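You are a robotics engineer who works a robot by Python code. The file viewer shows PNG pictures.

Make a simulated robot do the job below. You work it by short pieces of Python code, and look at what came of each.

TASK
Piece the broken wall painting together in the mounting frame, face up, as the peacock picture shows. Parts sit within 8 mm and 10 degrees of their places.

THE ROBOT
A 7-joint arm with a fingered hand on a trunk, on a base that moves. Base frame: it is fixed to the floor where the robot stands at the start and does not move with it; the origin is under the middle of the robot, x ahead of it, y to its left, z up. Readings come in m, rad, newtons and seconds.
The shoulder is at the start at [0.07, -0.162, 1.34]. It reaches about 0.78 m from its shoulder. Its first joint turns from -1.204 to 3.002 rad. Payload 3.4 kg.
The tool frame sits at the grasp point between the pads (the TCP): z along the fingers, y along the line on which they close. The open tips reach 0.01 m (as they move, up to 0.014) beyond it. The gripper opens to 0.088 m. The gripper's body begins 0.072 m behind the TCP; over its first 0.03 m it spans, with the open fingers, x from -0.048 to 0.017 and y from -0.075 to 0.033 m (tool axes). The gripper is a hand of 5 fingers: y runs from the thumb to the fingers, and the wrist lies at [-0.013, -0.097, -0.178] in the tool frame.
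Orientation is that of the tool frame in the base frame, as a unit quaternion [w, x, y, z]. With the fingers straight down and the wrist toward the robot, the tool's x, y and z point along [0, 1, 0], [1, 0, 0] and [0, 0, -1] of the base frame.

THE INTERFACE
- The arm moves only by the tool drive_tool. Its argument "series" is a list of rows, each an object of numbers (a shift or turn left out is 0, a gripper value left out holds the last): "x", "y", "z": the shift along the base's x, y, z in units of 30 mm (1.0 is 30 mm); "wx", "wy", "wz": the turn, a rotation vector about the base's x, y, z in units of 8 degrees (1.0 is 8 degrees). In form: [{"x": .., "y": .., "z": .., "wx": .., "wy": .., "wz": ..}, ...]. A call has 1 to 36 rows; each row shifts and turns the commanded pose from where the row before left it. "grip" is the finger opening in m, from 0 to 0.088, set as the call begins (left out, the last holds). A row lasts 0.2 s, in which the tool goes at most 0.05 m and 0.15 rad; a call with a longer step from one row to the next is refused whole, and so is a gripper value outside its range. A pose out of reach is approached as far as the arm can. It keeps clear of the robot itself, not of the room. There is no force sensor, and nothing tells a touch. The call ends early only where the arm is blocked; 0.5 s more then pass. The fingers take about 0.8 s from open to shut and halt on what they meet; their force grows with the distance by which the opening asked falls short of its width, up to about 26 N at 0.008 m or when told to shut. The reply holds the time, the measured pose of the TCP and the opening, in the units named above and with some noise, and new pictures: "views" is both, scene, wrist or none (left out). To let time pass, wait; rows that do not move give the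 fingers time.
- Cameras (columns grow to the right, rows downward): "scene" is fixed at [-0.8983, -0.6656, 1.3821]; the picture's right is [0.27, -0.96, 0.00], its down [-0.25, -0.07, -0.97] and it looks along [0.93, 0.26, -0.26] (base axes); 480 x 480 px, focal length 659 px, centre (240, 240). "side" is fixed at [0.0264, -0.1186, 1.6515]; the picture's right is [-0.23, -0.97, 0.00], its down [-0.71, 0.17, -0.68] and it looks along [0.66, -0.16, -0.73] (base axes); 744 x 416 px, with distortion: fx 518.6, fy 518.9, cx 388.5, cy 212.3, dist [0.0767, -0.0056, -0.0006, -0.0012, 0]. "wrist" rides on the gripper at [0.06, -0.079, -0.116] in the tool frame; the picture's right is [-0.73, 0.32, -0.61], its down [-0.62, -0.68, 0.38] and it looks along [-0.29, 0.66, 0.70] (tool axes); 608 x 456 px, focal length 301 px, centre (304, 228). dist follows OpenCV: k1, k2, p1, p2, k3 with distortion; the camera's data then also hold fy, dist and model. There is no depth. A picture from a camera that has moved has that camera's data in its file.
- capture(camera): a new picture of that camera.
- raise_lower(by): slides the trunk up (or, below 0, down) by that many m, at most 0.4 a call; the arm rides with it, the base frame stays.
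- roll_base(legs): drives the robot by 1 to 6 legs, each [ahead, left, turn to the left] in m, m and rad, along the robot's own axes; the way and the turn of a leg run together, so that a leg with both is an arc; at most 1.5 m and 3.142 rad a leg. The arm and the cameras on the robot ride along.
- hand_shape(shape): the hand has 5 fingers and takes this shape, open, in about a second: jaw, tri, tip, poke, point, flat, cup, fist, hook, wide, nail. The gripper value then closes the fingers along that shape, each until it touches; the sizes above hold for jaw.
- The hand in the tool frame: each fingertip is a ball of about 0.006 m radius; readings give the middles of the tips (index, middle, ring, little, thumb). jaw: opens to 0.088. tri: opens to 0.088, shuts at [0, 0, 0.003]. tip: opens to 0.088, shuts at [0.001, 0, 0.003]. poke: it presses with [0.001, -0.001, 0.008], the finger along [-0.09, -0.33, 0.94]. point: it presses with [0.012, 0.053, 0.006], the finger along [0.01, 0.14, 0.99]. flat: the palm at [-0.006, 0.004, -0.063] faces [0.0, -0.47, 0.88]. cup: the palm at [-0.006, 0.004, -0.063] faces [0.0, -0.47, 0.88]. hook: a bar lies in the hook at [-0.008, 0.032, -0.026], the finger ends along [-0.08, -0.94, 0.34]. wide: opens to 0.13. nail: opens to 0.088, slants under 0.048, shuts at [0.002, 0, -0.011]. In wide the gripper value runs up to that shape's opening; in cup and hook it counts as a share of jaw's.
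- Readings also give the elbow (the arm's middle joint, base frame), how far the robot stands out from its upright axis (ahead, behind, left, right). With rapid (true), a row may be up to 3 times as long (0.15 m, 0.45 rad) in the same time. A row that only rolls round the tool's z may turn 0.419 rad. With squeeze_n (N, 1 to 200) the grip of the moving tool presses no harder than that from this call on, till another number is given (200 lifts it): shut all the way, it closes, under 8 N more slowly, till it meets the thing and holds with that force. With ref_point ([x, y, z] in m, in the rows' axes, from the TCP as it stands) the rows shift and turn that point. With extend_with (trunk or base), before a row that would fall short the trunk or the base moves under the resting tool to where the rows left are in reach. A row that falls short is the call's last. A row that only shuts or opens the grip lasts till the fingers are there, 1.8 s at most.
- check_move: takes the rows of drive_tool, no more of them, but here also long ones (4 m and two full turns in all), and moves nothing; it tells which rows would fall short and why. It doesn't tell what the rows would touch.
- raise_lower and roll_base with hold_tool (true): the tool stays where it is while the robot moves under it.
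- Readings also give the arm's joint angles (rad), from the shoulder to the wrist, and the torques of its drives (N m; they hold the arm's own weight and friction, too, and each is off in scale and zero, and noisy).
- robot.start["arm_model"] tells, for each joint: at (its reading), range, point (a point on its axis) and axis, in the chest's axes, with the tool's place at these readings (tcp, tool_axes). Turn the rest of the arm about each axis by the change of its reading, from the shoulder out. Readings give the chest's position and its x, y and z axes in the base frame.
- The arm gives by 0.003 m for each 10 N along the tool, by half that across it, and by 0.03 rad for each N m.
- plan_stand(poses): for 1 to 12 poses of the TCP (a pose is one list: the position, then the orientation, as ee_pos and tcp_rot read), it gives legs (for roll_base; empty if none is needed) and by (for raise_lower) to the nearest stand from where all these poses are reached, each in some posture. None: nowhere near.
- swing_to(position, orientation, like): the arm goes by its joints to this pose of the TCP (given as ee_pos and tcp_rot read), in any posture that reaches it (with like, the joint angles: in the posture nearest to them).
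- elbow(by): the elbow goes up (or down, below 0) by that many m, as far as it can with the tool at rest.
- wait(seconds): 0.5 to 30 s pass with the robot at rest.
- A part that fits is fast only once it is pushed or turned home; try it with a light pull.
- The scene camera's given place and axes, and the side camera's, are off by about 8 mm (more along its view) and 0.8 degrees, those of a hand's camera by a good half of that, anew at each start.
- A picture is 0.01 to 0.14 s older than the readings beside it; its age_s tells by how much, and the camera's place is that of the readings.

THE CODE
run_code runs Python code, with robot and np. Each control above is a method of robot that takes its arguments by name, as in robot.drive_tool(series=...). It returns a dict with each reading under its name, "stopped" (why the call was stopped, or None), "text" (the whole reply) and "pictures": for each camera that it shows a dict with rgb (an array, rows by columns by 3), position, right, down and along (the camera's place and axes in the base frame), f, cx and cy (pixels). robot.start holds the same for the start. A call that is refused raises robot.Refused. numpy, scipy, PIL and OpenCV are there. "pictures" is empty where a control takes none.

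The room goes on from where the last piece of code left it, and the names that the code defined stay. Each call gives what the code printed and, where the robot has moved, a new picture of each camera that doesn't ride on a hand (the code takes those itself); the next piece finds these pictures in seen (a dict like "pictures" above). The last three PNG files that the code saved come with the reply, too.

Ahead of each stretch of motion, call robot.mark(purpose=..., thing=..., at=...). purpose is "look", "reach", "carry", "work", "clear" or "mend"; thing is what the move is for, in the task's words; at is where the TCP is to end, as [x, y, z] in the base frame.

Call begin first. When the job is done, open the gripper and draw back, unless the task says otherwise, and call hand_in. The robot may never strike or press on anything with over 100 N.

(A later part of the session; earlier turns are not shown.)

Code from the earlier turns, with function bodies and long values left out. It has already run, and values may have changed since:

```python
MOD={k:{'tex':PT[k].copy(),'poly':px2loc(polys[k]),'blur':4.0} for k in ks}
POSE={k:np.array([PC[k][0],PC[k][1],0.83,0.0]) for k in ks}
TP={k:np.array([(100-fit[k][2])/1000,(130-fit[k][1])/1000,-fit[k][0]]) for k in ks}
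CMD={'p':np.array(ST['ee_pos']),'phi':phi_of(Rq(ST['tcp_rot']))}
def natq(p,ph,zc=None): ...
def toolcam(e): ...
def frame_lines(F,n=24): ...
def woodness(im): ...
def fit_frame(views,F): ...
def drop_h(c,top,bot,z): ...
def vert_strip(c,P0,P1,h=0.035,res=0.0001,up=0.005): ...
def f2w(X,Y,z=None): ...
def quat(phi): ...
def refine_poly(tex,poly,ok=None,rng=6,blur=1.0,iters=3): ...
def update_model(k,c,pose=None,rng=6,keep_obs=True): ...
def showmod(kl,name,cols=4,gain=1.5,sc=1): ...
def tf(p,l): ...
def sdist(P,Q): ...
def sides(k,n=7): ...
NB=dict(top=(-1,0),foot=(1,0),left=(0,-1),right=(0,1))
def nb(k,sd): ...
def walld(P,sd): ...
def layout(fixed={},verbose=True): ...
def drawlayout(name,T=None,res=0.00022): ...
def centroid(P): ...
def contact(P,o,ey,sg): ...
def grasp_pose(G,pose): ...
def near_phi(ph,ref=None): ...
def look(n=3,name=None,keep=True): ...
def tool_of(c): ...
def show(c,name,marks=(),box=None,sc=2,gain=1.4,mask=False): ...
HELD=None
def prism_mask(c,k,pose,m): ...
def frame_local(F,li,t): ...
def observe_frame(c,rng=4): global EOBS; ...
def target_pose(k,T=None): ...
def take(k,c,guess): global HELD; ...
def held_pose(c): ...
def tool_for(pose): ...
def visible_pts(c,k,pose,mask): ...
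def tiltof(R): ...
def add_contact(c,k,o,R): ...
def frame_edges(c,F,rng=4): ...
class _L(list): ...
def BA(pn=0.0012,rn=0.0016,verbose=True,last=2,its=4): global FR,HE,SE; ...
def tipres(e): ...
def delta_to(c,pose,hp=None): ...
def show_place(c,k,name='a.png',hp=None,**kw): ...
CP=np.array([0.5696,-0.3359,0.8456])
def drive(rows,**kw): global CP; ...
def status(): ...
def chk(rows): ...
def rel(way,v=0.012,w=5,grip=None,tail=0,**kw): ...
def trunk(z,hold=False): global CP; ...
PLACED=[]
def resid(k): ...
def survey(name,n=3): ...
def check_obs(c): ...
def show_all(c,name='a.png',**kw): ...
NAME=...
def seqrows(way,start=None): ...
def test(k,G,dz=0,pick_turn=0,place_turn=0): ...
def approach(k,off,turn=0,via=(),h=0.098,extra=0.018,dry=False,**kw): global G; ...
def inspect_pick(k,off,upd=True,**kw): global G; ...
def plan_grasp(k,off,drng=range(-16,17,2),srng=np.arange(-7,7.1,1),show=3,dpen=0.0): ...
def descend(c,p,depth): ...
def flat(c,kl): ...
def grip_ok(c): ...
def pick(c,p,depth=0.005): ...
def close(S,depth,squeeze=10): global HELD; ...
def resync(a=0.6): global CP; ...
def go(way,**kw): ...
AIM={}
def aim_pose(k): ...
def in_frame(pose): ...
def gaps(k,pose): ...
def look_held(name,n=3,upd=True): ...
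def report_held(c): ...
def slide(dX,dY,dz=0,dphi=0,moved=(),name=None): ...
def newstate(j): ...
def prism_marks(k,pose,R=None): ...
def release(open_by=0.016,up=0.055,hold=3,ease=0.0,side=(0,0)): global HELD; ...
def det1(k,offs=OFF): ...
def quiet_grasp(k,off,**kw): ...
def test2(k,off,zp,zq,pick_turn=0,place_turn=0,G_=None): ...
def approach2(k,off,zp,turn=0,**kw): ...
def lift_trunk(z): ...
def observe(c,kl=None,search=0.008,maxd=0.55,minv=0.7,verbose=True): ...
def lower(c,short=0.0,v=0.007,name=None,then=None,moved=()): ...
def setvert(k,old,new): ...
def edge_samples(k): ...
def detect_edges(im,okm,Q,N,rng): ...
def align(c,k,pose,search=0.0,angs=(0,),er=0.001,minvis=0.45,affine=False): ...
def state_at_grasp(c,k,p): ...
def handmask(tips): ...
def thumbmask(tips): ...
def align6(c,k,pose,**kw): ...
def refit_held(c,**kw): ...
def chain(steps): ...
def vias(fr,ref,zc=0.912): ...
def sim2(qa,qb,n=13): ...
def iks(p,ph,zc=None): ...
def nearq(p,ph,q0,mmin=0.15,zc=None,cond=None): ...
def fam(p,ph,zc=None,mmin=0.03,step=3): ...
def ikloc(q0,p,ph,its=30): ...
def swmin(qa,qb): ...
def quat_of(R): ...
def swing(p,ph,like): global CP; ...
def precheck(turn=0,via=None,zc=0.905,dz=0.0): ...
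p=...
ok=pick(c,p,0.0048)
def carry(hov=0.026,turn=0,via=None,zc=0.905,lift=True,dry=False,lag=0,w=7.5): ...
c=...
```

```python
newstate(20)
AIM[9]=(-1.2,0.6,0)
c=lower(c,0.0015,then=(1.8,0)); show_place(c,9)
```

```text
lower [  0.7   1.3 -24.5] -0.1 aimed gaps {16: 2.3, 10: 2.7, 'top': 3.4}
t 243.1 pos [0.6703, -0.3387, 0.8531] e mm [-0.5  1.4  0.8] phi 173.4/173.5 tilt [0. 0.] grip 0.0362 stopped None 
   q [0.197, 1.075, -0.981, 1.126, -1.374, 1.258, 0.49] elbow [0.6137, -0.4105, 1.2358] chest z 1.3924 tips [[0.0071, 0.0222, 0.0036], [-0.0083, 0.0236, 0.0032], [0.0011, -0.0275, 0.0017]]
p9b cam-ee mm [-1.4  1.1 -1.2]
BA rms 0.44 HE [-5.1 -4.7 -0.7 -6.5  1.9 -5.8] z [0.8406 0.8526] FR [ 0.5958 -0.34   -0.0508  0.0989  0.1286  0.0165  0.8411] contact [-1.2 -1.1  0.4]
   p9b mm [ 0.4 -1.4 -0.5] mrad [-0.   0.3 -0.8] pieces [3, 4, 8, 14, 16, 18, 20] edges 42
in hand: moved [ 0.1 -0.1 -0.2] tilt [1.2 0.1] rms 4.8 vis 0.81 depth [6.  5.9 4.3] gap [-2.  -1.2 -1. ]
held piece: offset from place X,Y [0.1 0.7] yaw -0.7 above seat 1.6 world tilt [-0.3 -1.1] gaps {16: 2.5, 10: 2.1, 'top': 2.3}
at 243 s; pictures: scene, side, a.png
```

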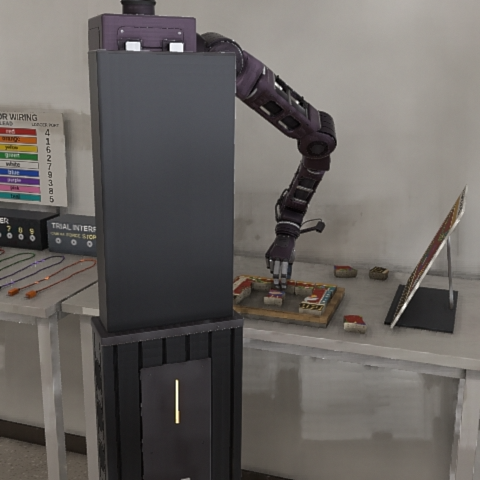

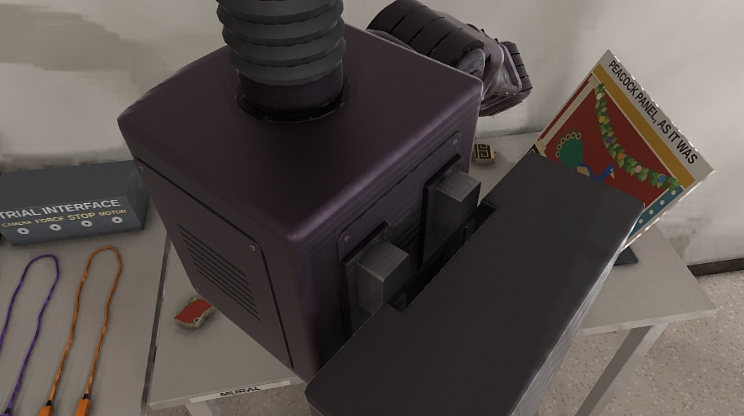

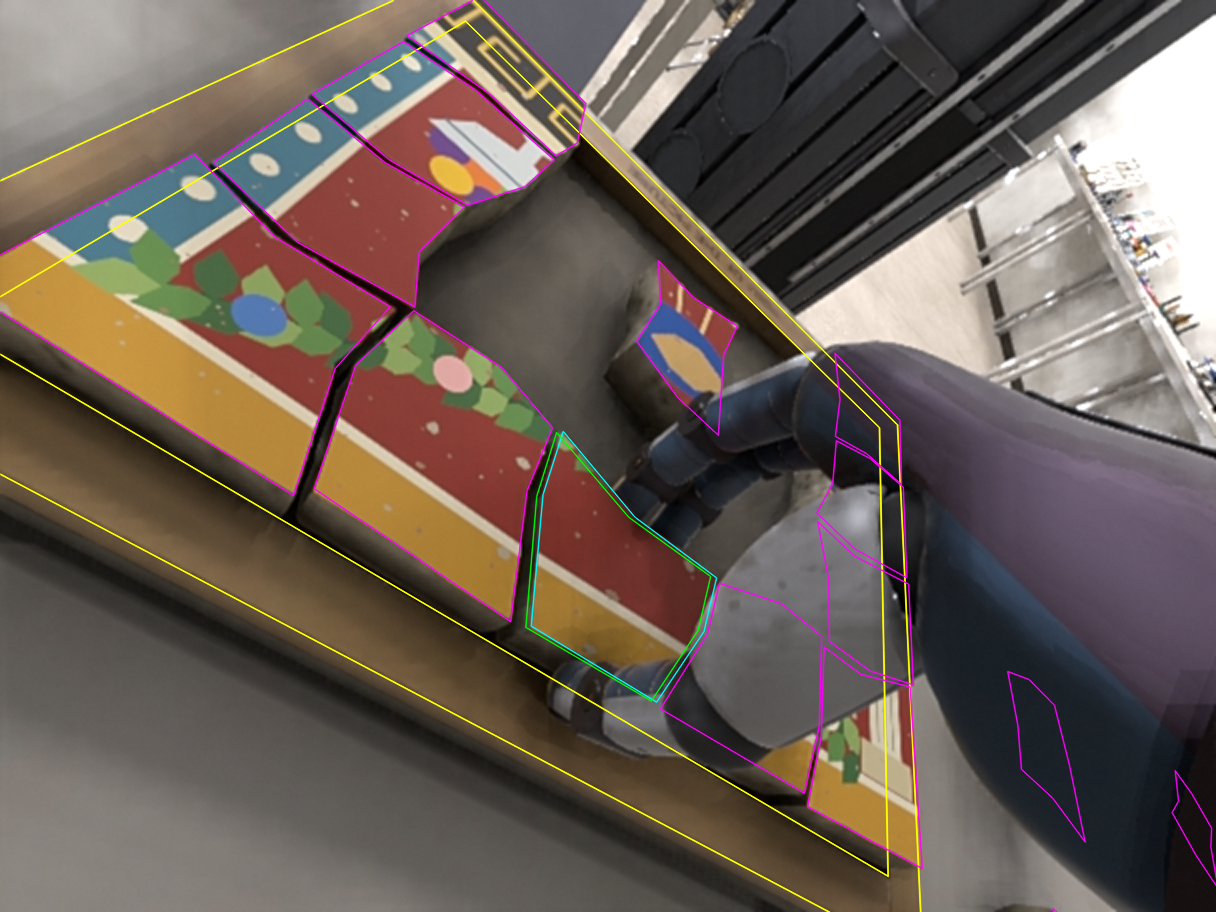

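```python
c=release(ease=0.0004,up=0.055); show_all(c)
for t in (0,-360):
    test2(6,90,1.33,1.40,t,0)
test2(7,90,1.28,1.44,-360,0); test2(1,0,1.22,1.45,0,0); test2(2,180,1.28,1.35,-360,0)
print(gaps(6,target_pose(6)))
det1(6); det1(7); det1(1); det1(2); det1(13); det1(15); det1(17); det1(11)
```

```text
t 245.5 pos [0.6701, -0.3391, 0.9088] e mm [-0.3  0.4  0.6] phi 173.4/173.5 tilt [ 0.08 -0.09] grip 0.0534 stopped None 
   q [0.166, 1.255, -0.958, 1.395, -1.323, 1.255, 0.613] elbow [0.6219, -0.441, 1.279] chest z 1.3924 tips [[0.0066, 0.0328, 0.0029], [-0.0076, 0.0318, 0.0033], [-0.0001, -0.0329, 0.0027]]
r9 cam-ee mm [-1.3  0.4 -2.3]
BA rms 0.44 HE [-5.1 -4.8 -0.7 -6.5  2.  -5.8] z [0.8406 0.8526] FR [ 0.5958 -0.34   -0.0508  0.0989  0.1286  0.0165  0.8411] contact [-1.2 -1.1  0.4]
   r9 mm [ 0.4 -0.  -0.1] mrad [1.4 2.4 0.1] pieces [3, 8, 9, 14, 16, 18, 20] edges 44
placed: {14: (0.1, -0.8, 0.4), 19: (0.0, 0.3, -1.2), 8: (0.9, -0.8, -0.3), 20: (0.4, 1.8, 3.2), 18: (1.1, 0.0, 0.8), 3: (-0.0, -0.6, 0.1), 5: (-1.0, 0.9, -0.0), 12: (-0.2, 1.0, 0.5), 4: (0.2, -0.2, 2.1), 16: (-1.3, -0.2, -1.9), 10: (-0.9, 0.8, 0.6), 9: (0.1, 0.9, -1.7)}
  piece 9 dz mm 0.4 tilt [-0.3 -0.2] rms 1.3 vis 0.97
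gaps {16: 3.2, 10: 1.8, 'top': 2.2}
6 trunk 1.33 1.4 phi 174 -> 305 -> 453 would fall short: row 4 (row 4: joint 5 at its end (1 is at the shoulder); short by 0.094 m and 0.803 rad; another posture of the arm reaches the last
6 trunk 1.33 1.4 phi 174 -> -55 -> 93 would fall short: row 1, 2, 3, 4 (row 1: joint 1, 5 at its end (1 is at the shoulder); short by 0.041 m and 0.646 rad; another posture of the arm reac
7 trunk 1.28 1.44 phi 174 -> -22 -> 81 would fall short: row 2, 3 (row 2: joint 1 at its end (1 is at the shoulder); short by 0.062 m and 0.0 rad; another posture of the arm reaches the las
1 trunk 1.22 1.45 phi 174 -> -3 -> -3 would fall short: row 1, 2, 3, 4, 5, 6 (row 1: joint 6, 7 at its end (1 is at the shoulder); short by 0.132 m and 0.785 rad; another posture of the ar
2 trunk 1.28 1.35 phi 174 -> -11 -> 165 would fall short: row 1, 2, 3, 4 (row 1: joint 5, 7 at its end (1 is at the shoulder); short by 0.09 m and 0.681 rad; another posture of the arm reach
{14: 1.9, 16: 2.4, 10: 4.4, 9: -0.5}
 6    0:  -160-> -11  .......  ...2345 cost 0.74 d -9 s 2 
 6  180:    16-> 165  4569...  .1.4555 cost 0.67 d -12 s -2 
 6   90:   -55->  93  13567..  ..12368 cost 1.07 d 6 s 0 
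 6  -90:   121-> -89  .......  ....123 cost 0.92 d 3 s 0 
 7    0:  -102->   0  1......  .....12 cost 1.51 d 3 s -2 
 7  180:    74-> 177  .......  ..12677 cost 0.28 d 0 s 0 
 7   90:   -21->  81  4699...  ...1223 cost 4.55 d -6 s 4 
 7  -90:   167-> -89  .......  ......1 cost 1.08 d 3 s -3 
 1    0:    -3->  -2  445....  ......2 cost 0.36 d 0 s 0 
 1  180:   176-> 177  .......  ....566 cost 0.23 d 0 s 0 
 1   90:    89->  90  .......  ....123 cost 3.44 d 3 s 2 
 1  -90:   -90-> -89  .......  ....... cost 3.13 d 3 s 0 
 2    0:   169-> -14  .......  ...1234 cost 1.49 d -12 s 0 
 2  180:   -10-> 165  3445...  1.25676 cost 0.38 d -12 s 0 
 2   90:   -94->  81  .......  .112357 cost 1.23 d -6 s 3 
 2  -90:    94-> -89  4......  .....12 cost 3.80 d 3 s -3 
13    0:    57-> -14  2346899  ...1124 cost 4.02 d -12 s 2 
13  180:  -110-> 177  ...111.  ..24567 cost 1.66 d 0 s 0 
13   90:   159->  87  23334..  ..11235 cost 9.40 d 0 s -4 
13  -90:   -29->-101  ....112  ....122 cost 1.53 d -9 s 2 
15    0:    89->   0  .135799  ....123 cost 0.28 d 3 s 0 
15  180:   -93-> 177  .111112  ...1555 cost 1.07 d 0 s 2 
15   90:   170->  81  3445555  ...1234 cost 0.17 d -6 s 0 
15  -90:   -12->-101  .....12  ...1122 cost 0.96 d -9 s 0 
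17    0:    55->   6  2233466  ...2456 cost 1.05 d 9 s 2 
17  180:  -127->-176  .......  ..13445 cost 3.71 d 6 s -2 
17   90:   151-> 102  566665.  .123899 cost 0.87 d 15 s 0 
17  -90:   -34-> -83  1....1.  .....12 cost 0.53 d 9 s 0 
11    0:   102->  -2  ....12.  ..12234 cost 2.72 d 0 s 0 
11  180:   -74->-179  .....13  ..13554 cost 0.81 d 3 s -2 
11   90:  -176->  78  .....34  ..12236 cost 2.67 d -9 s -2 
11  -90:     3->-101  .....24  ...1223 cost 3.27 d -9 s 0
at 246 s; pictures: scene, side, a.png
```

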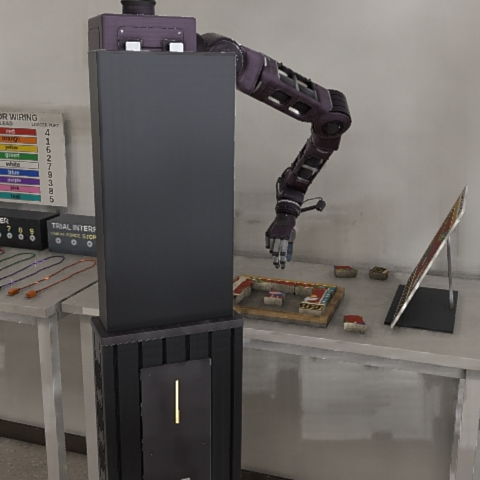

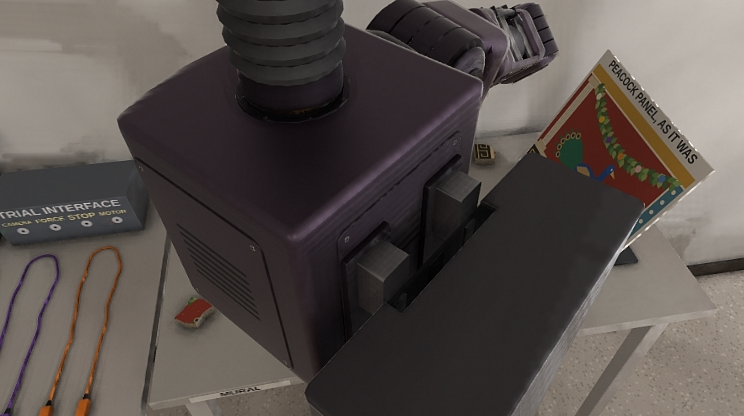

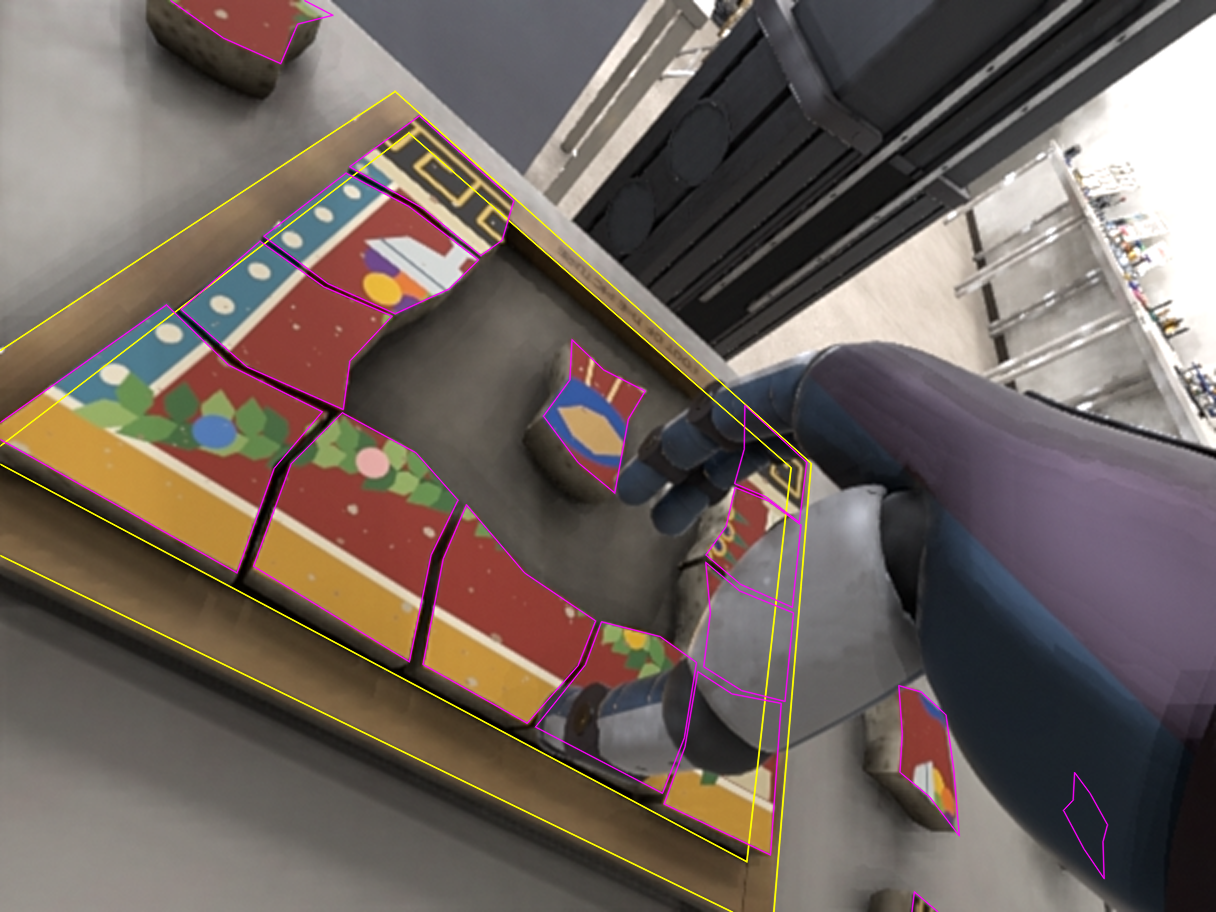

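```python
for zp in (1.30,1.33,1.35):
    for zq in (1.40,1.44): test2(6,90,zp,zq,0,-360)
for z7 in (1.24,1.28):
    chain([(6,90,1.33,1.42,305,93),(7,90,z7,1.44,-22,81)])
```

```text
6 trunk 1.3 1.4 phi 174 -> 305 -> 93 every row is in reach
6 trunk 1.3 1.44 phi 174 -> 305 -> 93 every row is in reach
6 trunk 1.33 1.4 phi 174 -> 305 -> 93 every row is in reach
6 trunk 1.33 1.44 phi 174 -> 305 -> 93 every row is in reach
6 trunk 1.35 1.4 phi 174 -> 305 -> 93 every row is in reach
6 trunk 1.35 1.44 phi 174 -> 305 -> 93 every row is in reach
[6, 7] would fall short: row 11, 12 (row 11: joint 3, 7 at its end (1 is at the shoulder); short by 0.179 m and 0.576 rad; another posture of the arm reaches the last pose; with extend_with the robot looks f 7 mid
[6, 7] every row is in reach
at 246 s; pictures: scene, side
```

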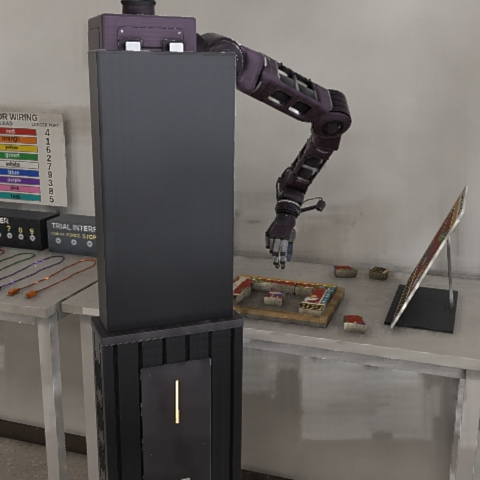

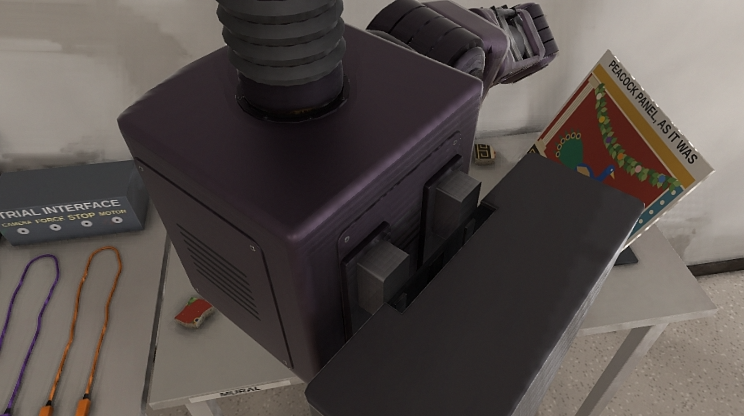

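```python
if approach2(6,90,1.335):
    c,p=inspect_pick(6,90)
```

```text
cost 0.95 d 4 s 1 width 53.0 (-1, 10, -4) -0.2
t 249.8 pos [0.8787, -0.463, 0.9949] e mm [-0.8 -0.9 -1.1] phi -57.2/302.7 tilt [-0.14  0.08] grip 0.0711 stopped None 
   q [1.018, 1.48, -1.824, 1.372, -2.281, 0.93, -1.058] elbow [0.6413, -0.4495, 1.357] chest z 1.3924 tips [[0.0079, 0.041, 0.0028], [-0.0069, 0.0411, 0.0032], [-0.0002, -0.0426, 0.0029]]
t 251.0 pos [0.8785, -0.4629, 0.9378] e mm [-0.5 -0.3 -0.1] phi -57.4/302.7 tilt [-0.17  0.19] grip 0.0711 stopped None 
   q [1.037, 1.482, -1.84, 1.375, -2.279, 0.934, -1.056] elbow [0.6393, -0.4505, 1.3014] chest z 1.335 tips [[0.0079, 0.041, 0.0028], [-0.0069, 0.0411, 0.0032], [-0.0002, -0.0426, 0.0029]]
h6 cam-ee mm [-0.3  0.9 -0.3]
BA rms 0.44 HE [-5.1 -4.8 -0.7 -6.4  2.  -5.9] z [0.8406 0.8526] FR [ 0.5958 -0.34   -0.0509  0.0989  0.1286  0.0165  0.8411] contact [-1.2 -1.1  0.4]
   h6 mm [ 2.2 -0.2  0.5] mrad [ 0.3  0.8 -0.8] pieces [6, 7] edges 0
placed: {14: (0.1, -0.8, 0.4), 19: (0.0, 0.3, -1.2), 8: (0.9, -0.8, -0.3), 20: (0.4, 1.8, 3.2), 18: (1.1, 0.0, 0.8), 3: (-0.0, -0.6, 0.1), 5: (-0.9, 0.9, -0.0), 12: (-0.2, 1.0, 0.5), 4: (0.2, -0.3, 2.1), 16: (-1.3, -0.2, -1.9), 10: (-0.9, 0.8, 0.6), 9: (0.1, 0.9, -1.7)}
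vis 1.0 rms 7.1920830223046375
cost 1.16 d 4 s 1 width 52.4 (-2, 10, -5) -0.2
cost 1.30 d 4 s 0 width 52.6 (-2, 10, -5) -0.4
clearance to others mm 33.8 to itself [8.9 8.6 8.8]
at 251 s; pictures: scene, side, a.png, b.png
```

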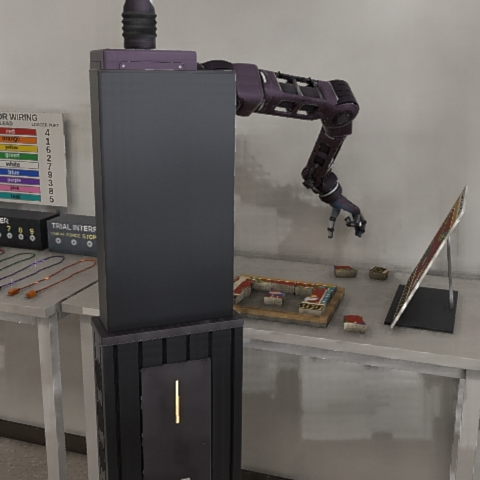

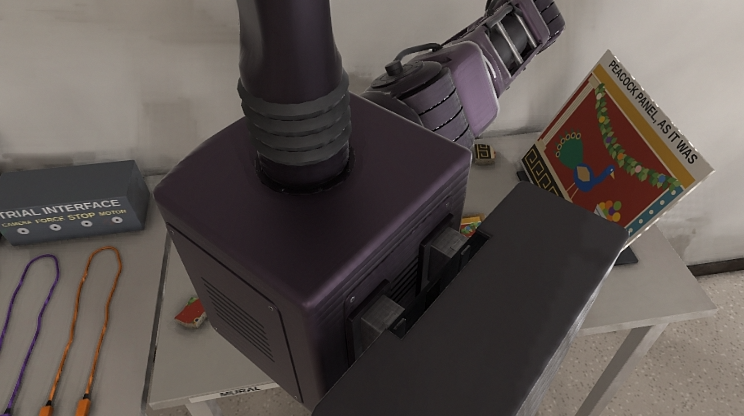

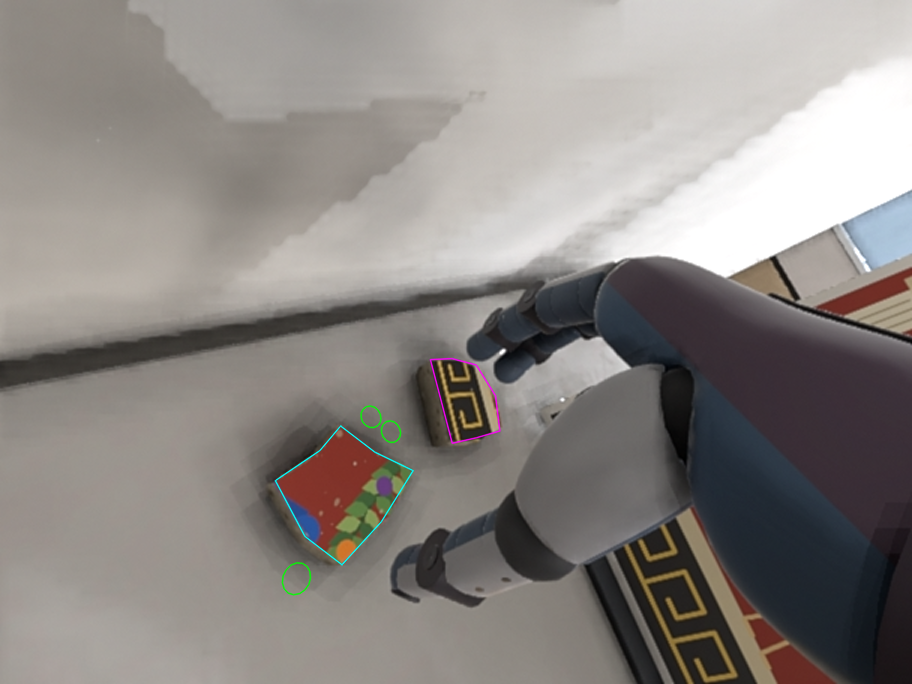

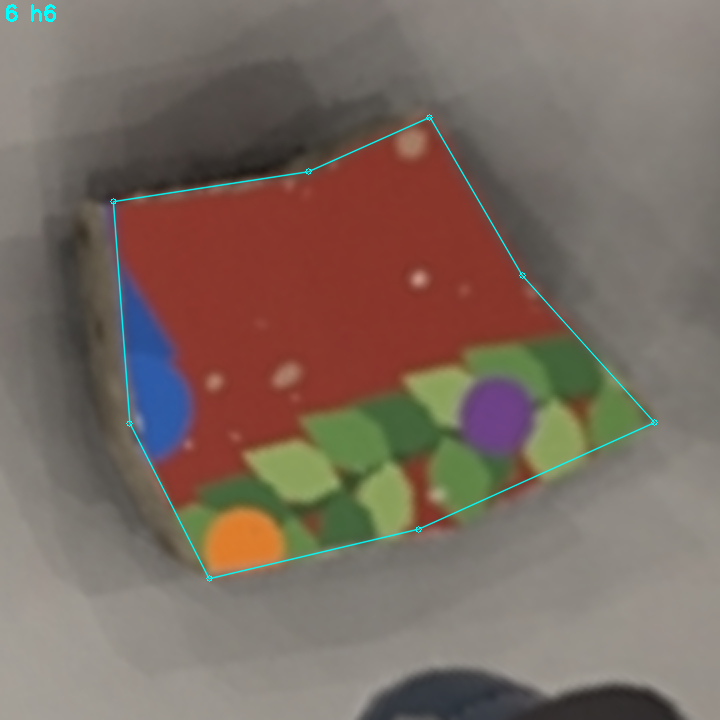

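```python
setvert(6,(418,529),(447,530)); setvert(6,(113,201),(107,204)); setvert(6,(654,422),(655,425)); setvert(6,(308,171),(314,176))
showmod([6],'b.png',cols=1,sc=3)
layout()
print({k:resid(k) for k in PLACED}); print(gaps(6,target_pose(6)))
```

```text
gap [2.465  1.5641] rms 0.3980895331928042
{14: (0.6, -0.9, -0.0), 19: (0.2, 0.1, -1.3), 8: (0.7, -0.8, -0.5), 20: (0.4, 1.9, 3.2), 18: (1.2, 0.2, 0.7), 3: (0.2, -0.4, 0.1), 5: (-1.0, 0.6, -0.2), 12: (-0.3, 0.9, 0.4), 4: (-0.1, -0.3, 2.0), 16: (-1.2, -0.4, -1.9), 10: (-1.2, 0.9, 0.7), 9: (-0.6, 0.9, -0.8)}
{14: 1.3, 16: 2.9, 10: 4.0, 9: 0.9}
at 251 s; pictures: b.png
```

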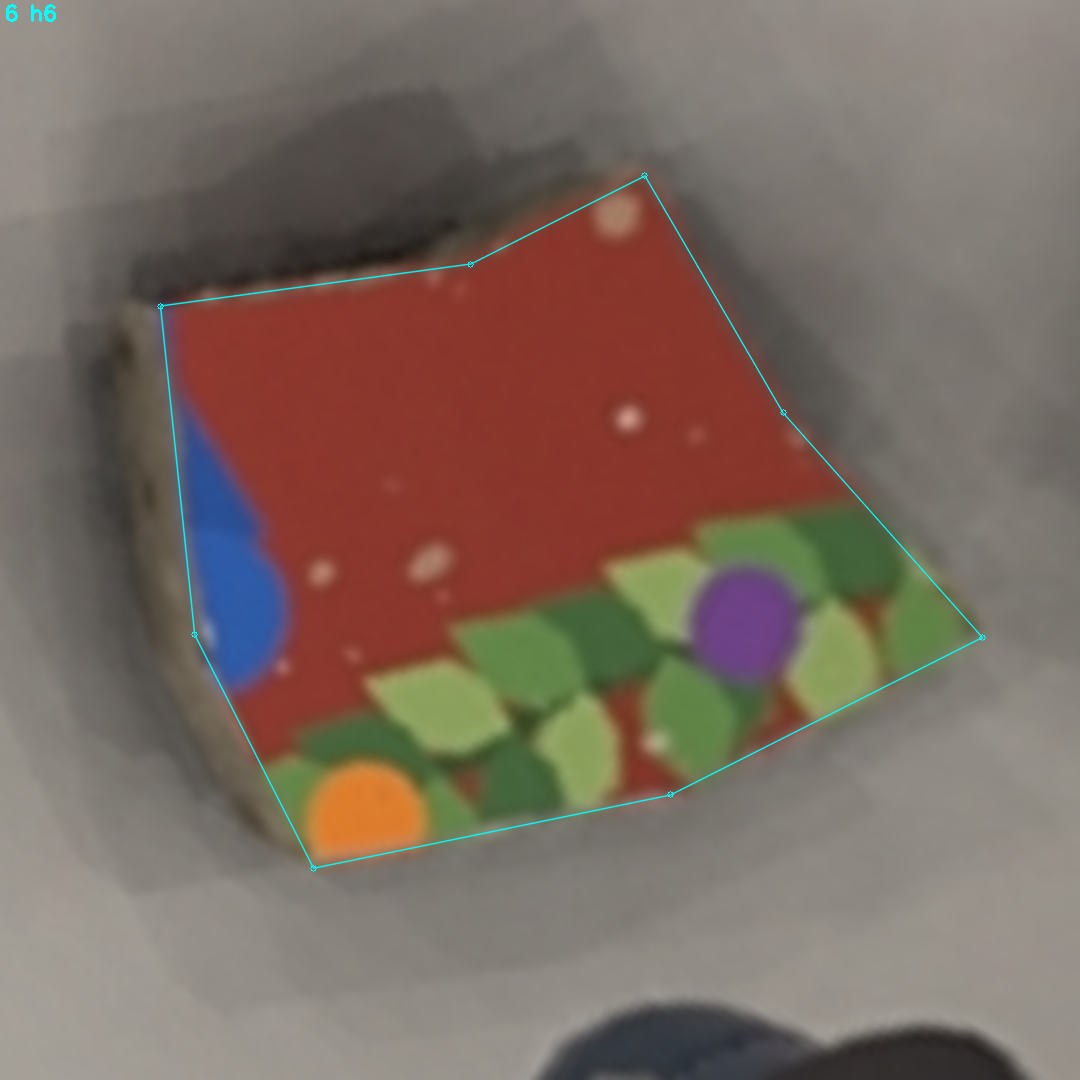

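```python
G=plan_grasp(6,90,show=2)
ok=pick(c,p,0.0055); print(ok)
```

```text
cost 1.09 d 6 s 0 width 52.6 (-3, 8, -6) -0.0
cost 1.26 d 6 s 1 width 52.5 (-3, 8, -6) 0.2
descend [-0.0026 -0.001  -0.1   ] 0.922853511626414
t 252.8 pos [0.876, -0.4639, 0.8367] e mm [-0.1 -0.1 -1.2] phi -56.4/303.6 tilt [-0.19 -0.18] grip 0.0711 stopped None 
   q [0.792, 1.19, -1.899, 0.986, -2.241, 0.668, -0.934] elbow [0.658, -0.3968, 1.2305] chest z 1.335 tips [[0.0079, 0.041, 0.0028], [-0.0069, 0.0411, 0.0032], [-0.0002, -0.0426, 0.0029]]
g6 cam-ee mm [-0.4 -1.   0. ]
at grasp: offset in tool mm [ 0.6 -0. ] depth [6.6 7.  7. ] gap [9.  8.9 9.8] tilt [0.  0.3] rms 3.8 vis 0.84
t 254.9 pos [0.8759, -0.4637, 0.8366] e mm [-0.2  0.1 -1.3] phi -56.4/303.6 tilt [-0.15 -0.29] grip 0.0477 stopped None 
   q [0.792, 1.19, -1.899, 0.986, -2.243, 0.668, -0.932] elbow [0.658, -0.3968, 1.2305] chest z 1.335 tips [[0.0065, 0.0278, 0.0028], [-0.007, 0.0289, 0.0028], [-0.0005, -0.0326, 0.0019]]
c6 cam-ee mm [-0.3 -1.1  0.1]
held: shift in tool [ 0.1 -1.9 -0.7] turn -0.4 depth [7.1 7.1 6.9] gap [-2.1 -1.3 -2.1] tilt [-0.   0.7] rms 5.2 vis 0.78
True
at 255 s; pictures: scene, side, a.png
```

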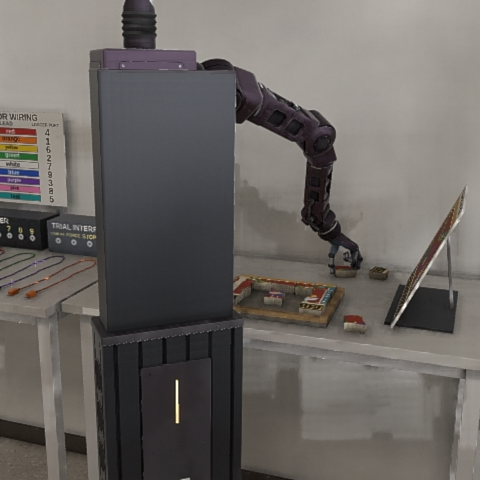

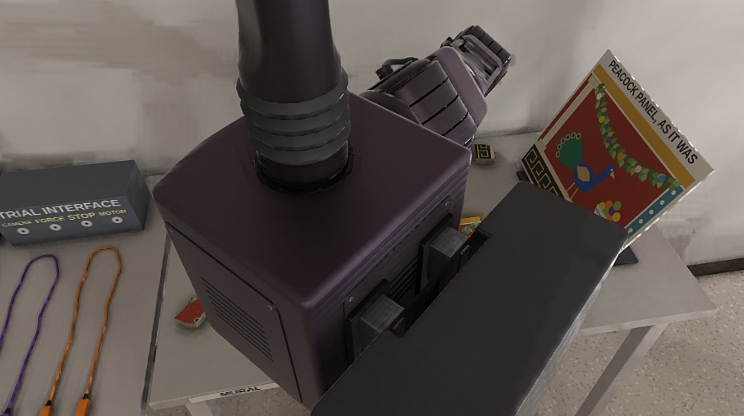

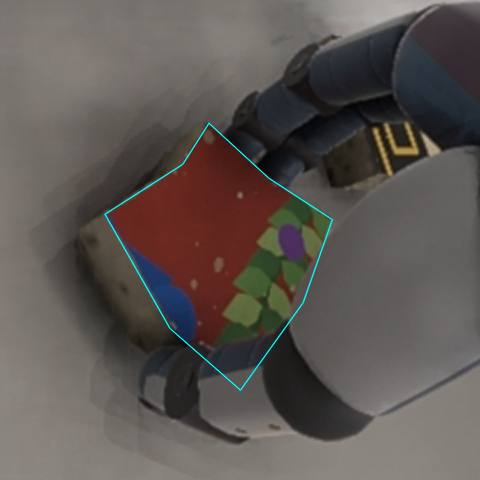

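```python
from scipy.optimize import least_squares
def dense(P,n=5): return np.concatenate([np.linspace(P[i-1],P[i],n,endpoint=False) for i in range(len(P))])
def best_aims(free,want=2.2,fixed=None,verbose=True):
    fx={j:tf(in_frame(POSE[j]),MOD[j]['poly']) for j in PLACED if j not in free}
    if fixed: fx.update(fixed)
    def polys(x): return {k:tf(TP[k]+x[3*i:3*i+3]*[.001,.001,np.pi/180],MOD[k]['poly']) for i,k in enumerate(free)}
    P0=polys(np.zeros(3*len(free))); allp={**fx,**P0}
    pairs=[(k,j) for k in free for j in allp if j!=k and (j not in free or j>k) and min(sdist(P0[k],allp[j]).min(),sdist(allp[j],P0[k]).min())<0.008]
    def res(x):
        P=polys(x); A={**fx,**P}; r=[0.05*x]
        for k,j in pairs:
            r.append(np.maximum(0,want-1000*sdist(A[k],A[j]))**1.5); r.append(np.maximum(0,want-1000*sdist(A[j],A[k]))**1.5)
        for k in free:
            for sd in NB: r.append(np.maximum(0,want-0.7-1000*walld(P[k],sd))**1.5)
        return np.concatenate(r)
    x=least_squares(res,np.zeros(3*len(free)),diff_step=None,x_scale=1).x
    P=polys(x); A={**fx,**P}; out={}
    for i,k in enumerate(free):
        out[k]=tuple(float(v) for v in np.round(x[3*i:3*i+3],1))
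        g={j:round(1000*float(min(sdist(A[k],A[j]).min(),sdist(A[j],A[k]).min())),1) for j in A if j!=k}
        g.update({sd:round(1000*float(walld(P[k],sd).min()),1) for sd in NB})
        if verbose: print(k,out[k],{j:v for j,v in g.items() if v<4.5})
    return out
BAIM=best_aims([6,7,1,2,13,15,17,11])
```

```text
6 (0.4, 1.7, -0.2) {14: 1.0, 16: 4.4, 10: 2.3, 9: 1.2, 2: 3.6, 15: 4.3, 17: 1.5, 11: 1.4}
7 (-0.4, 0.8, -0.4) {14: 1.9, 1: 1.4, 2: 4.3, 13: 1.6, 'foot': 0.9}
1 (-0.4, -0.2, -0.6) {14: 3.6, 18: 3.3, 3: 1.5, 7: 1.4, 15: 1.6, 'foot': 1.0}
2 (-0.1, -1.1, -1.2) {14: 2.1, 19: 4.0, 5: 2.5, 6: 3.6, 7: 4.3, 13: 1.9, 17: 1.8}
13 (0.1, 0.5, -0.6) {14: 4.4, 19: 1.6, 5: 2.6, 7: 1.6, 2: 1.9, 'foot': 1.6}
15 (-0.7, -0.2, 0.0) {14: 1.4, 20: 2.7, 18: 1.1, 3: 3.5, 6: 4.3, 1: 1.6, 11: 1.4}
17 (-0.6, 1.1, 0.5) {5: 3.5, 12: 1.5, 10: 1.8, 9: 4.1, 6: 1.5, 2: 1.8}
11 (-0.2, -0.2, -0.6) {14: 4.2, 20: -0.6, 18: 2.3, 16: 0.1, 9: -0.2, 6: 1.4, 15: 1.4}
at 255 s; pictures: none, as the robot has not moved
```

```python
AIM[6]=(0.3,1.3,-0.2); print(gaps(6,aim_pose(6)))
tg,ph=tool_for(aim_pose(6)); turn=near_phi(ph,93)-near_phi(ph); print(turn)
precheck(turn=turn,dz=0.085)
lift_trunk(1.42)
if carry(0.026,lift=False,turn=turn,zc=0.92,lag=10,w=7.8):
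    c=look_held('p6a'); show_place(c,6)
```

```text
{14: 1.1, 16: 4.0, 10: 2.7, 9: 1.1}
-360.0
phi -> 93 every row is in reach
t 256.6 pos [0.8764, -0.4631, 0.9217] e mm [ 0.3  0.7 -1.2] phi -56.4/303.6 tilt [-0.3  -0.21] grip 0.0476 stopped None 
   q [0.801, 1.19, -1.913, 0.99, -2.241, 0.667, -0.927] elbow [0.6602, -0.397, 1.3175] chest z 1.4195 tips [[0.0065, 0.0278, 0.0028], [-0.007, 0.0289, 0.0028], [-0.0005, -0.0326, 0.0019]]
t 262.7 pos [0.6248, -0.3401, 0.8744] e mm [-0.9  1.1  0.4] phi 92.4/92.6 tilt [-0.23  0.11] grip 0.0471 stopped None 
   q [-0.059, 1.293, -1.292, 1.391, 0.311, 0.464, 0.286] elbow [0.5963, -0.463, 1.3099] chest z 1.4204 tips [[0.0081, 0.0289, 0.0043], [-0.0074, 0.029, 0.0036], [-0.0005, -0.0326, 0.0019]]
p6a cam-ee mm [-0.1  0.6 -0.8]
BA rms 0.44 HE [-5.1 -4.8 -0.7 -6.5  2.  -5.9] z [0.8406 0.8526] FR [ 0.5958 -0.34   -0.0509  0.0989  0.1286  0.0165  0.8412] contact [-1.1 -1.   0.4]
   p6a mm [ 0.3 -1.1 -0.8] mrad [-0.2 -0.6 -2.4] pieces [5, 12, 14, 15, 16, 19] edges 27
in hand: moved [-0.1  0.4  0.4] tilt [1.2 0.6] rms 3.4 vis 0.77 depth [8.1 7.7 6.5] gap [-1.5 -1.5 -1.7]
held piece: offset from place X,Y [-0.5  2.2] yaw -0.5 above seat 24.9 world tilt [-0.9  0.4] gaps {14: -0.0, 16: 5.1, 10: 2.4, 9: 2.2}
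at 263 s; pictures: scene, side, a.png
```

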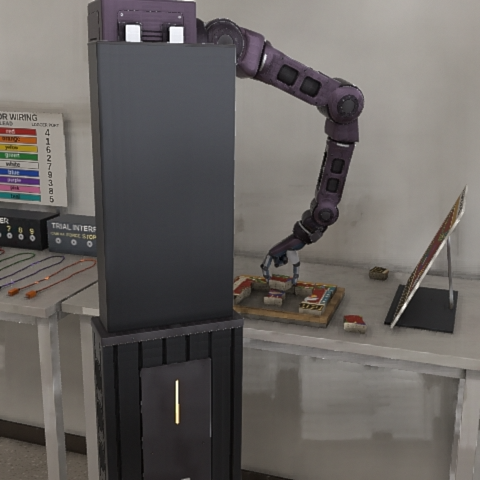

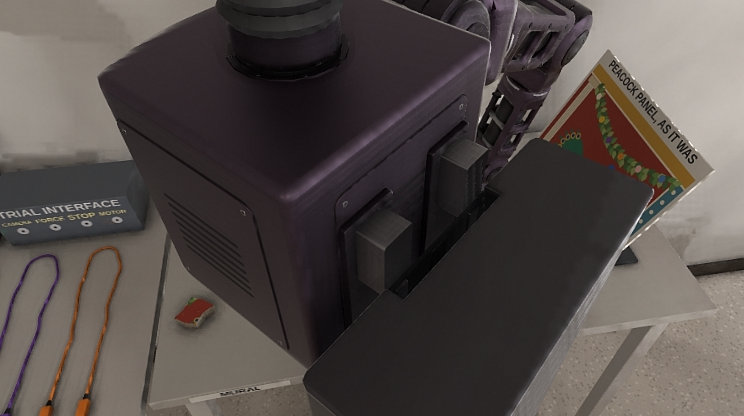

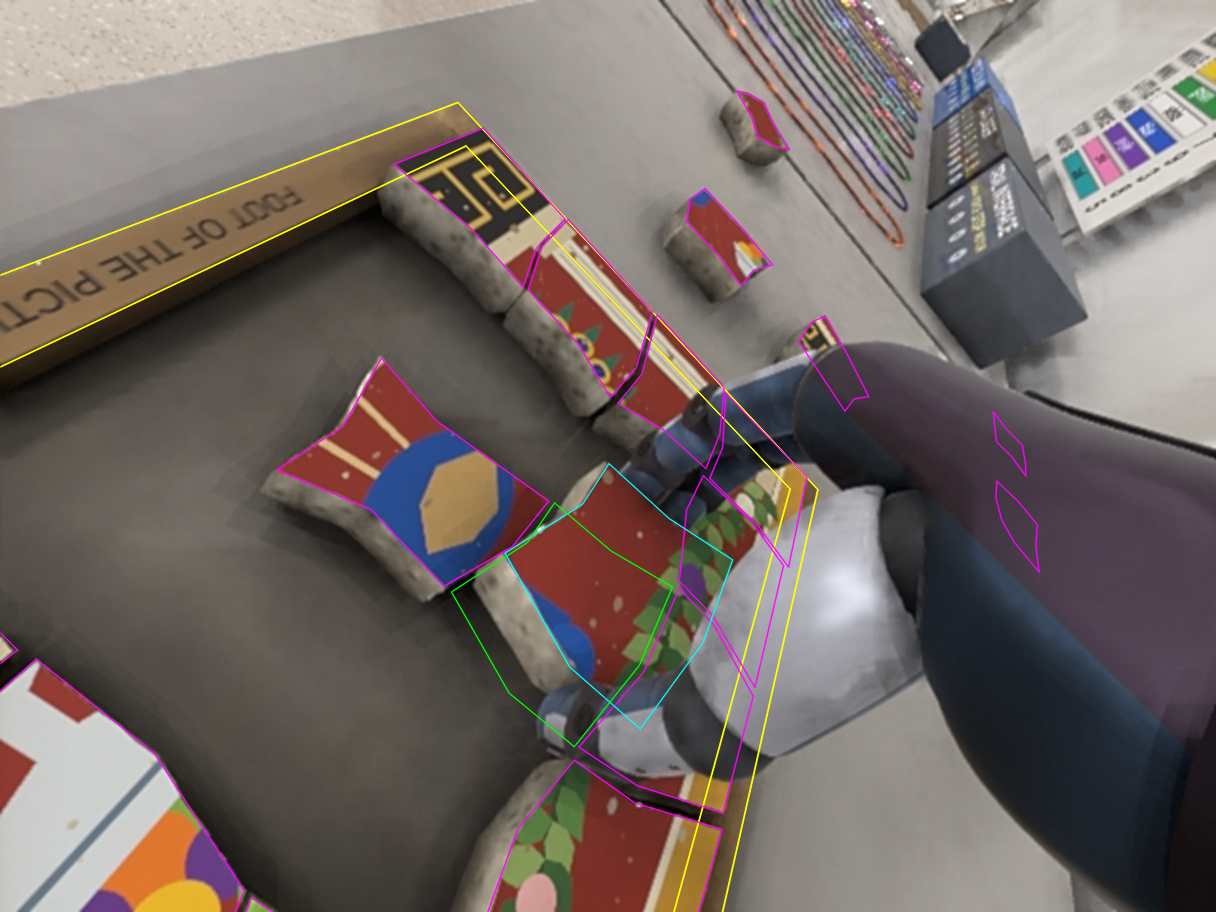

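```python
c=lower(c,0.0003,v=0.005,moved=[14,9]); show_place(c,6)
print({k:resid(k) for k in (14,9,10,16)})
```

```text
lower [  0.7  -0.9 -24.6] 0.3 aimed gaps {14: 1.1, 16: 4.0, 10: 2.7, 9: 1.1}
t 264.5 pos [0.6261, -0.3402, 0.8497] e mm [0.2 1.3 0.1] phi 92.5/92.9 tilt [-0.23  0.11] grip 0.0481 stopped None 
   q [-0.033, 1.208, -1.312, 1.262, 0.269, 0.508, 0.312] elbow [0.5884, -0.4553, 1.2864] chest z 1.4204 tips [[0.0063, 0.0277, 0.0031], [-0.0074, 0.029, 0.0036], [-0.0001, -0.033, 0.0034]]
p6b cam-ee mm [-0.7 -0.9 -1.1]
BA rms 0.44 HE [-5.1 -4.7 -0.7 -6.6  2.  -5.9] z [0.8407 0.8526] FR [ 0.5958 -0.34   -0.0509  0.0989  0.1286  0.0165  0.8412] contact [-1.1 -1.   0.4]
   p6b mm [ 0.2 -1.  -0.6] mrad [-1.5 -0.4 -2.5] pieces [5, 12, 14, 15, 19] edges 28
in hand: moved [-0.6 -0.5 -0.3] tilt [1.  0.5] rms 3.2 vis 0.75 depth [7.3 8.  8.2] gap [-2.  -1.2 -1.7]
held piece: offset from place X,Y [1.1 1.1] yaw 0.7 above seat 0.6 world tilt [-0.7  0.2] gaps {14: 1.9, 16: 3.8, 10: 2.4, 9: -0.1}
{14: (0.7, -1.0, -0.0), 9: (-0.5, 0.9, -0.8), 10: (-1.2, 0.8, 0.7), 16: (-1.2, -0.4, -1.9)}
at 265 s; pictures: scene, side, a.png
```

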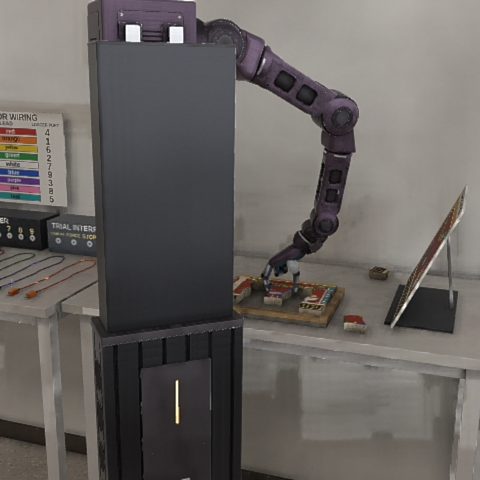

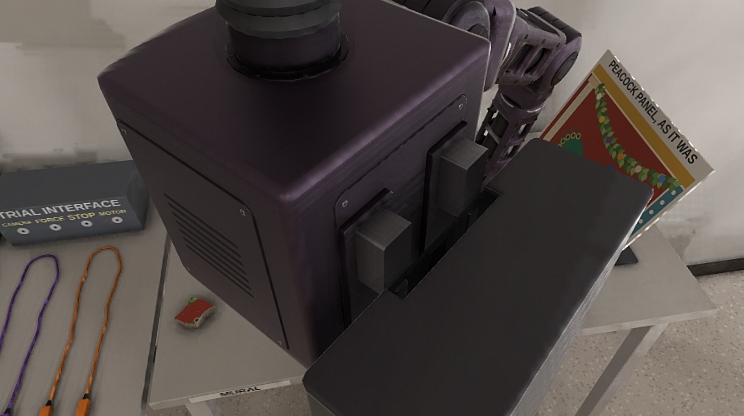

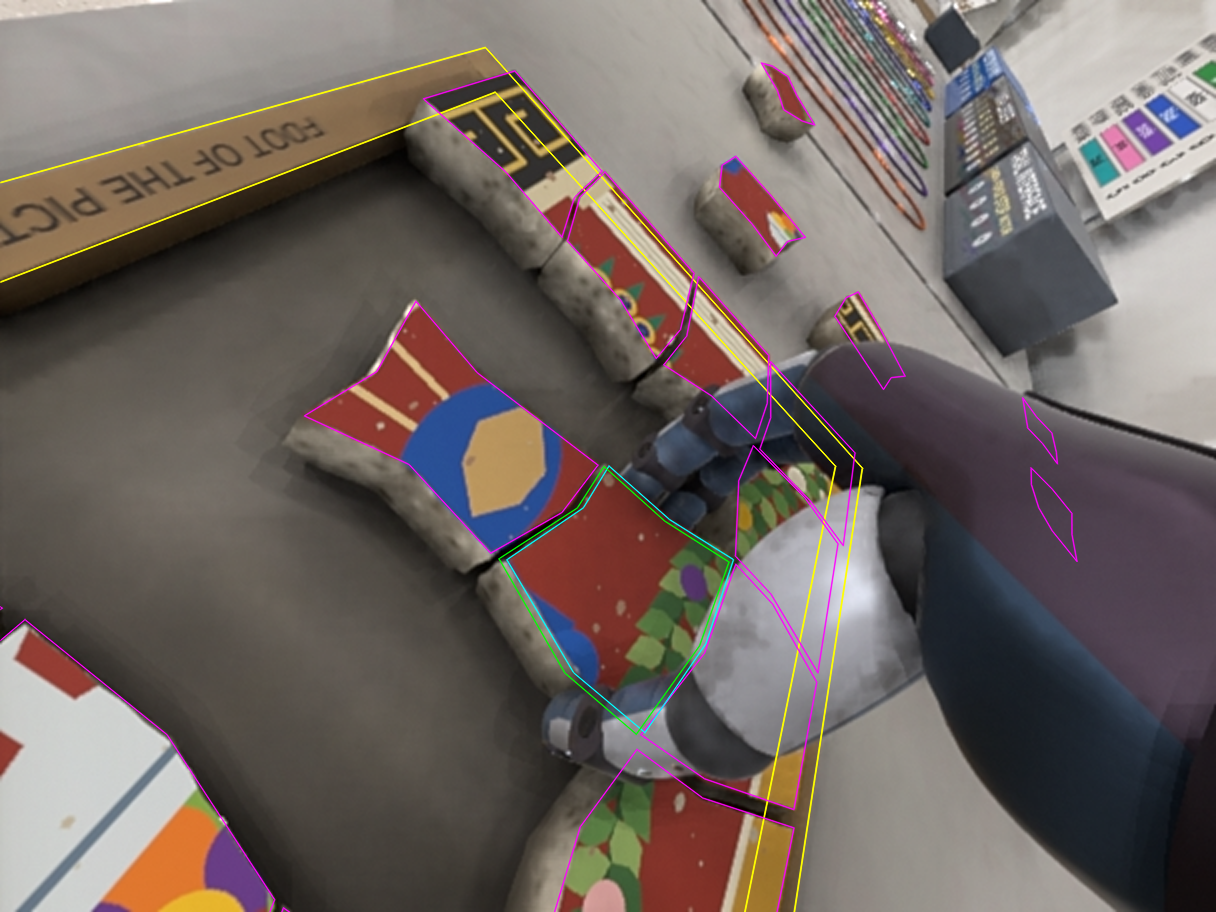

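```python
c=release(open_by=0.014,up=0.06); show_all(c)
for zp in (1.24,1.26,1.28,1.30):
    test2(7,90,zp,1.44,0,0)
BAIM=best_aims([7,1,2,13,15,17,11])
```

```text
t 267.0 pos [0.6274, -0.34, 0.9111] e mm [0.6 0.6 0.6] phi 92.5/92.9 tilt [-0.23  0.11] grip 0.0642 stopped None 
   q [-0.103, 1.415, -1.251, 1.553, 0.367, 0.426, 0.253] elbow [0.6029, -0.4738, 1.3463] chest z 1.4204 tips [[0.0069, 0.0366, 0.004], [-0.0077, 0.0368, 0.0032], [-0.0001, -0.0382, 0.0034]]
r6 cam-ee mm [-0.7 -0.7 -2.1]
BA rms 0.44 HE [-5.1 -4.8 -0.7 -6.6  2.  -5.9] z [0.8407 0.8526] FR [ 0.5958 -0.34   -0.0509  0.099   0.1286  0.0164  0.8412] contact [-1.1 -1.   0.5]
   r6 mm [-0.5 -0.7 -0.4] mrad [ 0.4 -0.6  0.6] pieces [5, 6, 10, 12, 14, 15, 16, 19] edges 27
misfits {12: (array([-0.3, -0.1]), np.float64(0.7), 3.4, np.float64(0.63))}
placed: {14: (0.7, -0.9, 0.0), 19: (0.2, 0.2, -1.2), 8: (0.7, -0.8, -0.5), 20: (0.4, 1.9, 3.2), 18: (1.2, 0.2, 0.7), 3: (0.2, -0.4, 0.1), 5: (-0.9, 0.7, -0.2), 12: (-0.4, 0.8, 0.4), 4: (-0.1, -0.3, 2.0), 16: (-1.2, -0.4, -1.9), 10: (-1.2, 0.8, 0.7), 9: (-0.6, 0.9, -0.8), 6: (1.2, 1.0, 0.6)}
  piece 6 dz mm 0.3 tilt [0.2 0.1] rms 1.3 vis 1.00
gaps {14: 2.1, 16: 3.7, 10: 2.5, 9: -0.2}
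7 trunk 1.24 1.44 phi 93 -> -22 -> 81 every row is in reach
7 trunk 1.26 1.44 phi 93 -> -22 -> 81 would fall short: row 4, 5, 6 (row 4: joint 3, 7 at its end (1 is at the shoulder); short by 0.194 m and 0.628 rad; another posture of the arm reaches
7 trunk 1.28 1.44 phi 93 -> -22 -> 81 every row is in reach
7 trunk 1.3 1.44 phi 93 -> -22 -> 81 every row is in reach
7 (-0.4, 0.9, -0.4) {14: 2.0, 1: 1.4, 2: 4.3, 13: 1.6, 'foot': 0.9}
1 (-0.5, -0.2, -0.6) {14: 3.7, 18: 3.3, 3: 1.5, 7: 1.4, 15: 1.6, 'foot': 0.9}
2 (-0.0, -1.2, -1.2) {14: 2.1, 19: 4.1, 5: 2.6, 6: 4.2, 7: 4.3, 13: 1.9, 17: 1.9}
13 (0.2, 0.5, -0.6) {19: 1.6, 5: 2.6, 7: 1.6, 2: 1.9, 'foot': 1.8}
15 (-0.8, -0.3, 0.1) {14: 1.4, 20: 2.7, 18: 1.1, 3: 3.4, 6: 4.3, 1: 1.6, 11: 1.4}
17 (-0.6, 0.6, 0.7) {14: 4.2, 5: 3.7, 12: 1.9, 10: 1.9, 9: 3.8, 6: 1.9, 2: 1.9}
11 (-0.1, -0.3, -0.8) {14: 4.2, 20: -0.7, 18: 2.4, 16: -0.1, 9: -0.0, 6: 0.7, 15: 1.4}
at 267 s; pictures: scene, side, a.png
```

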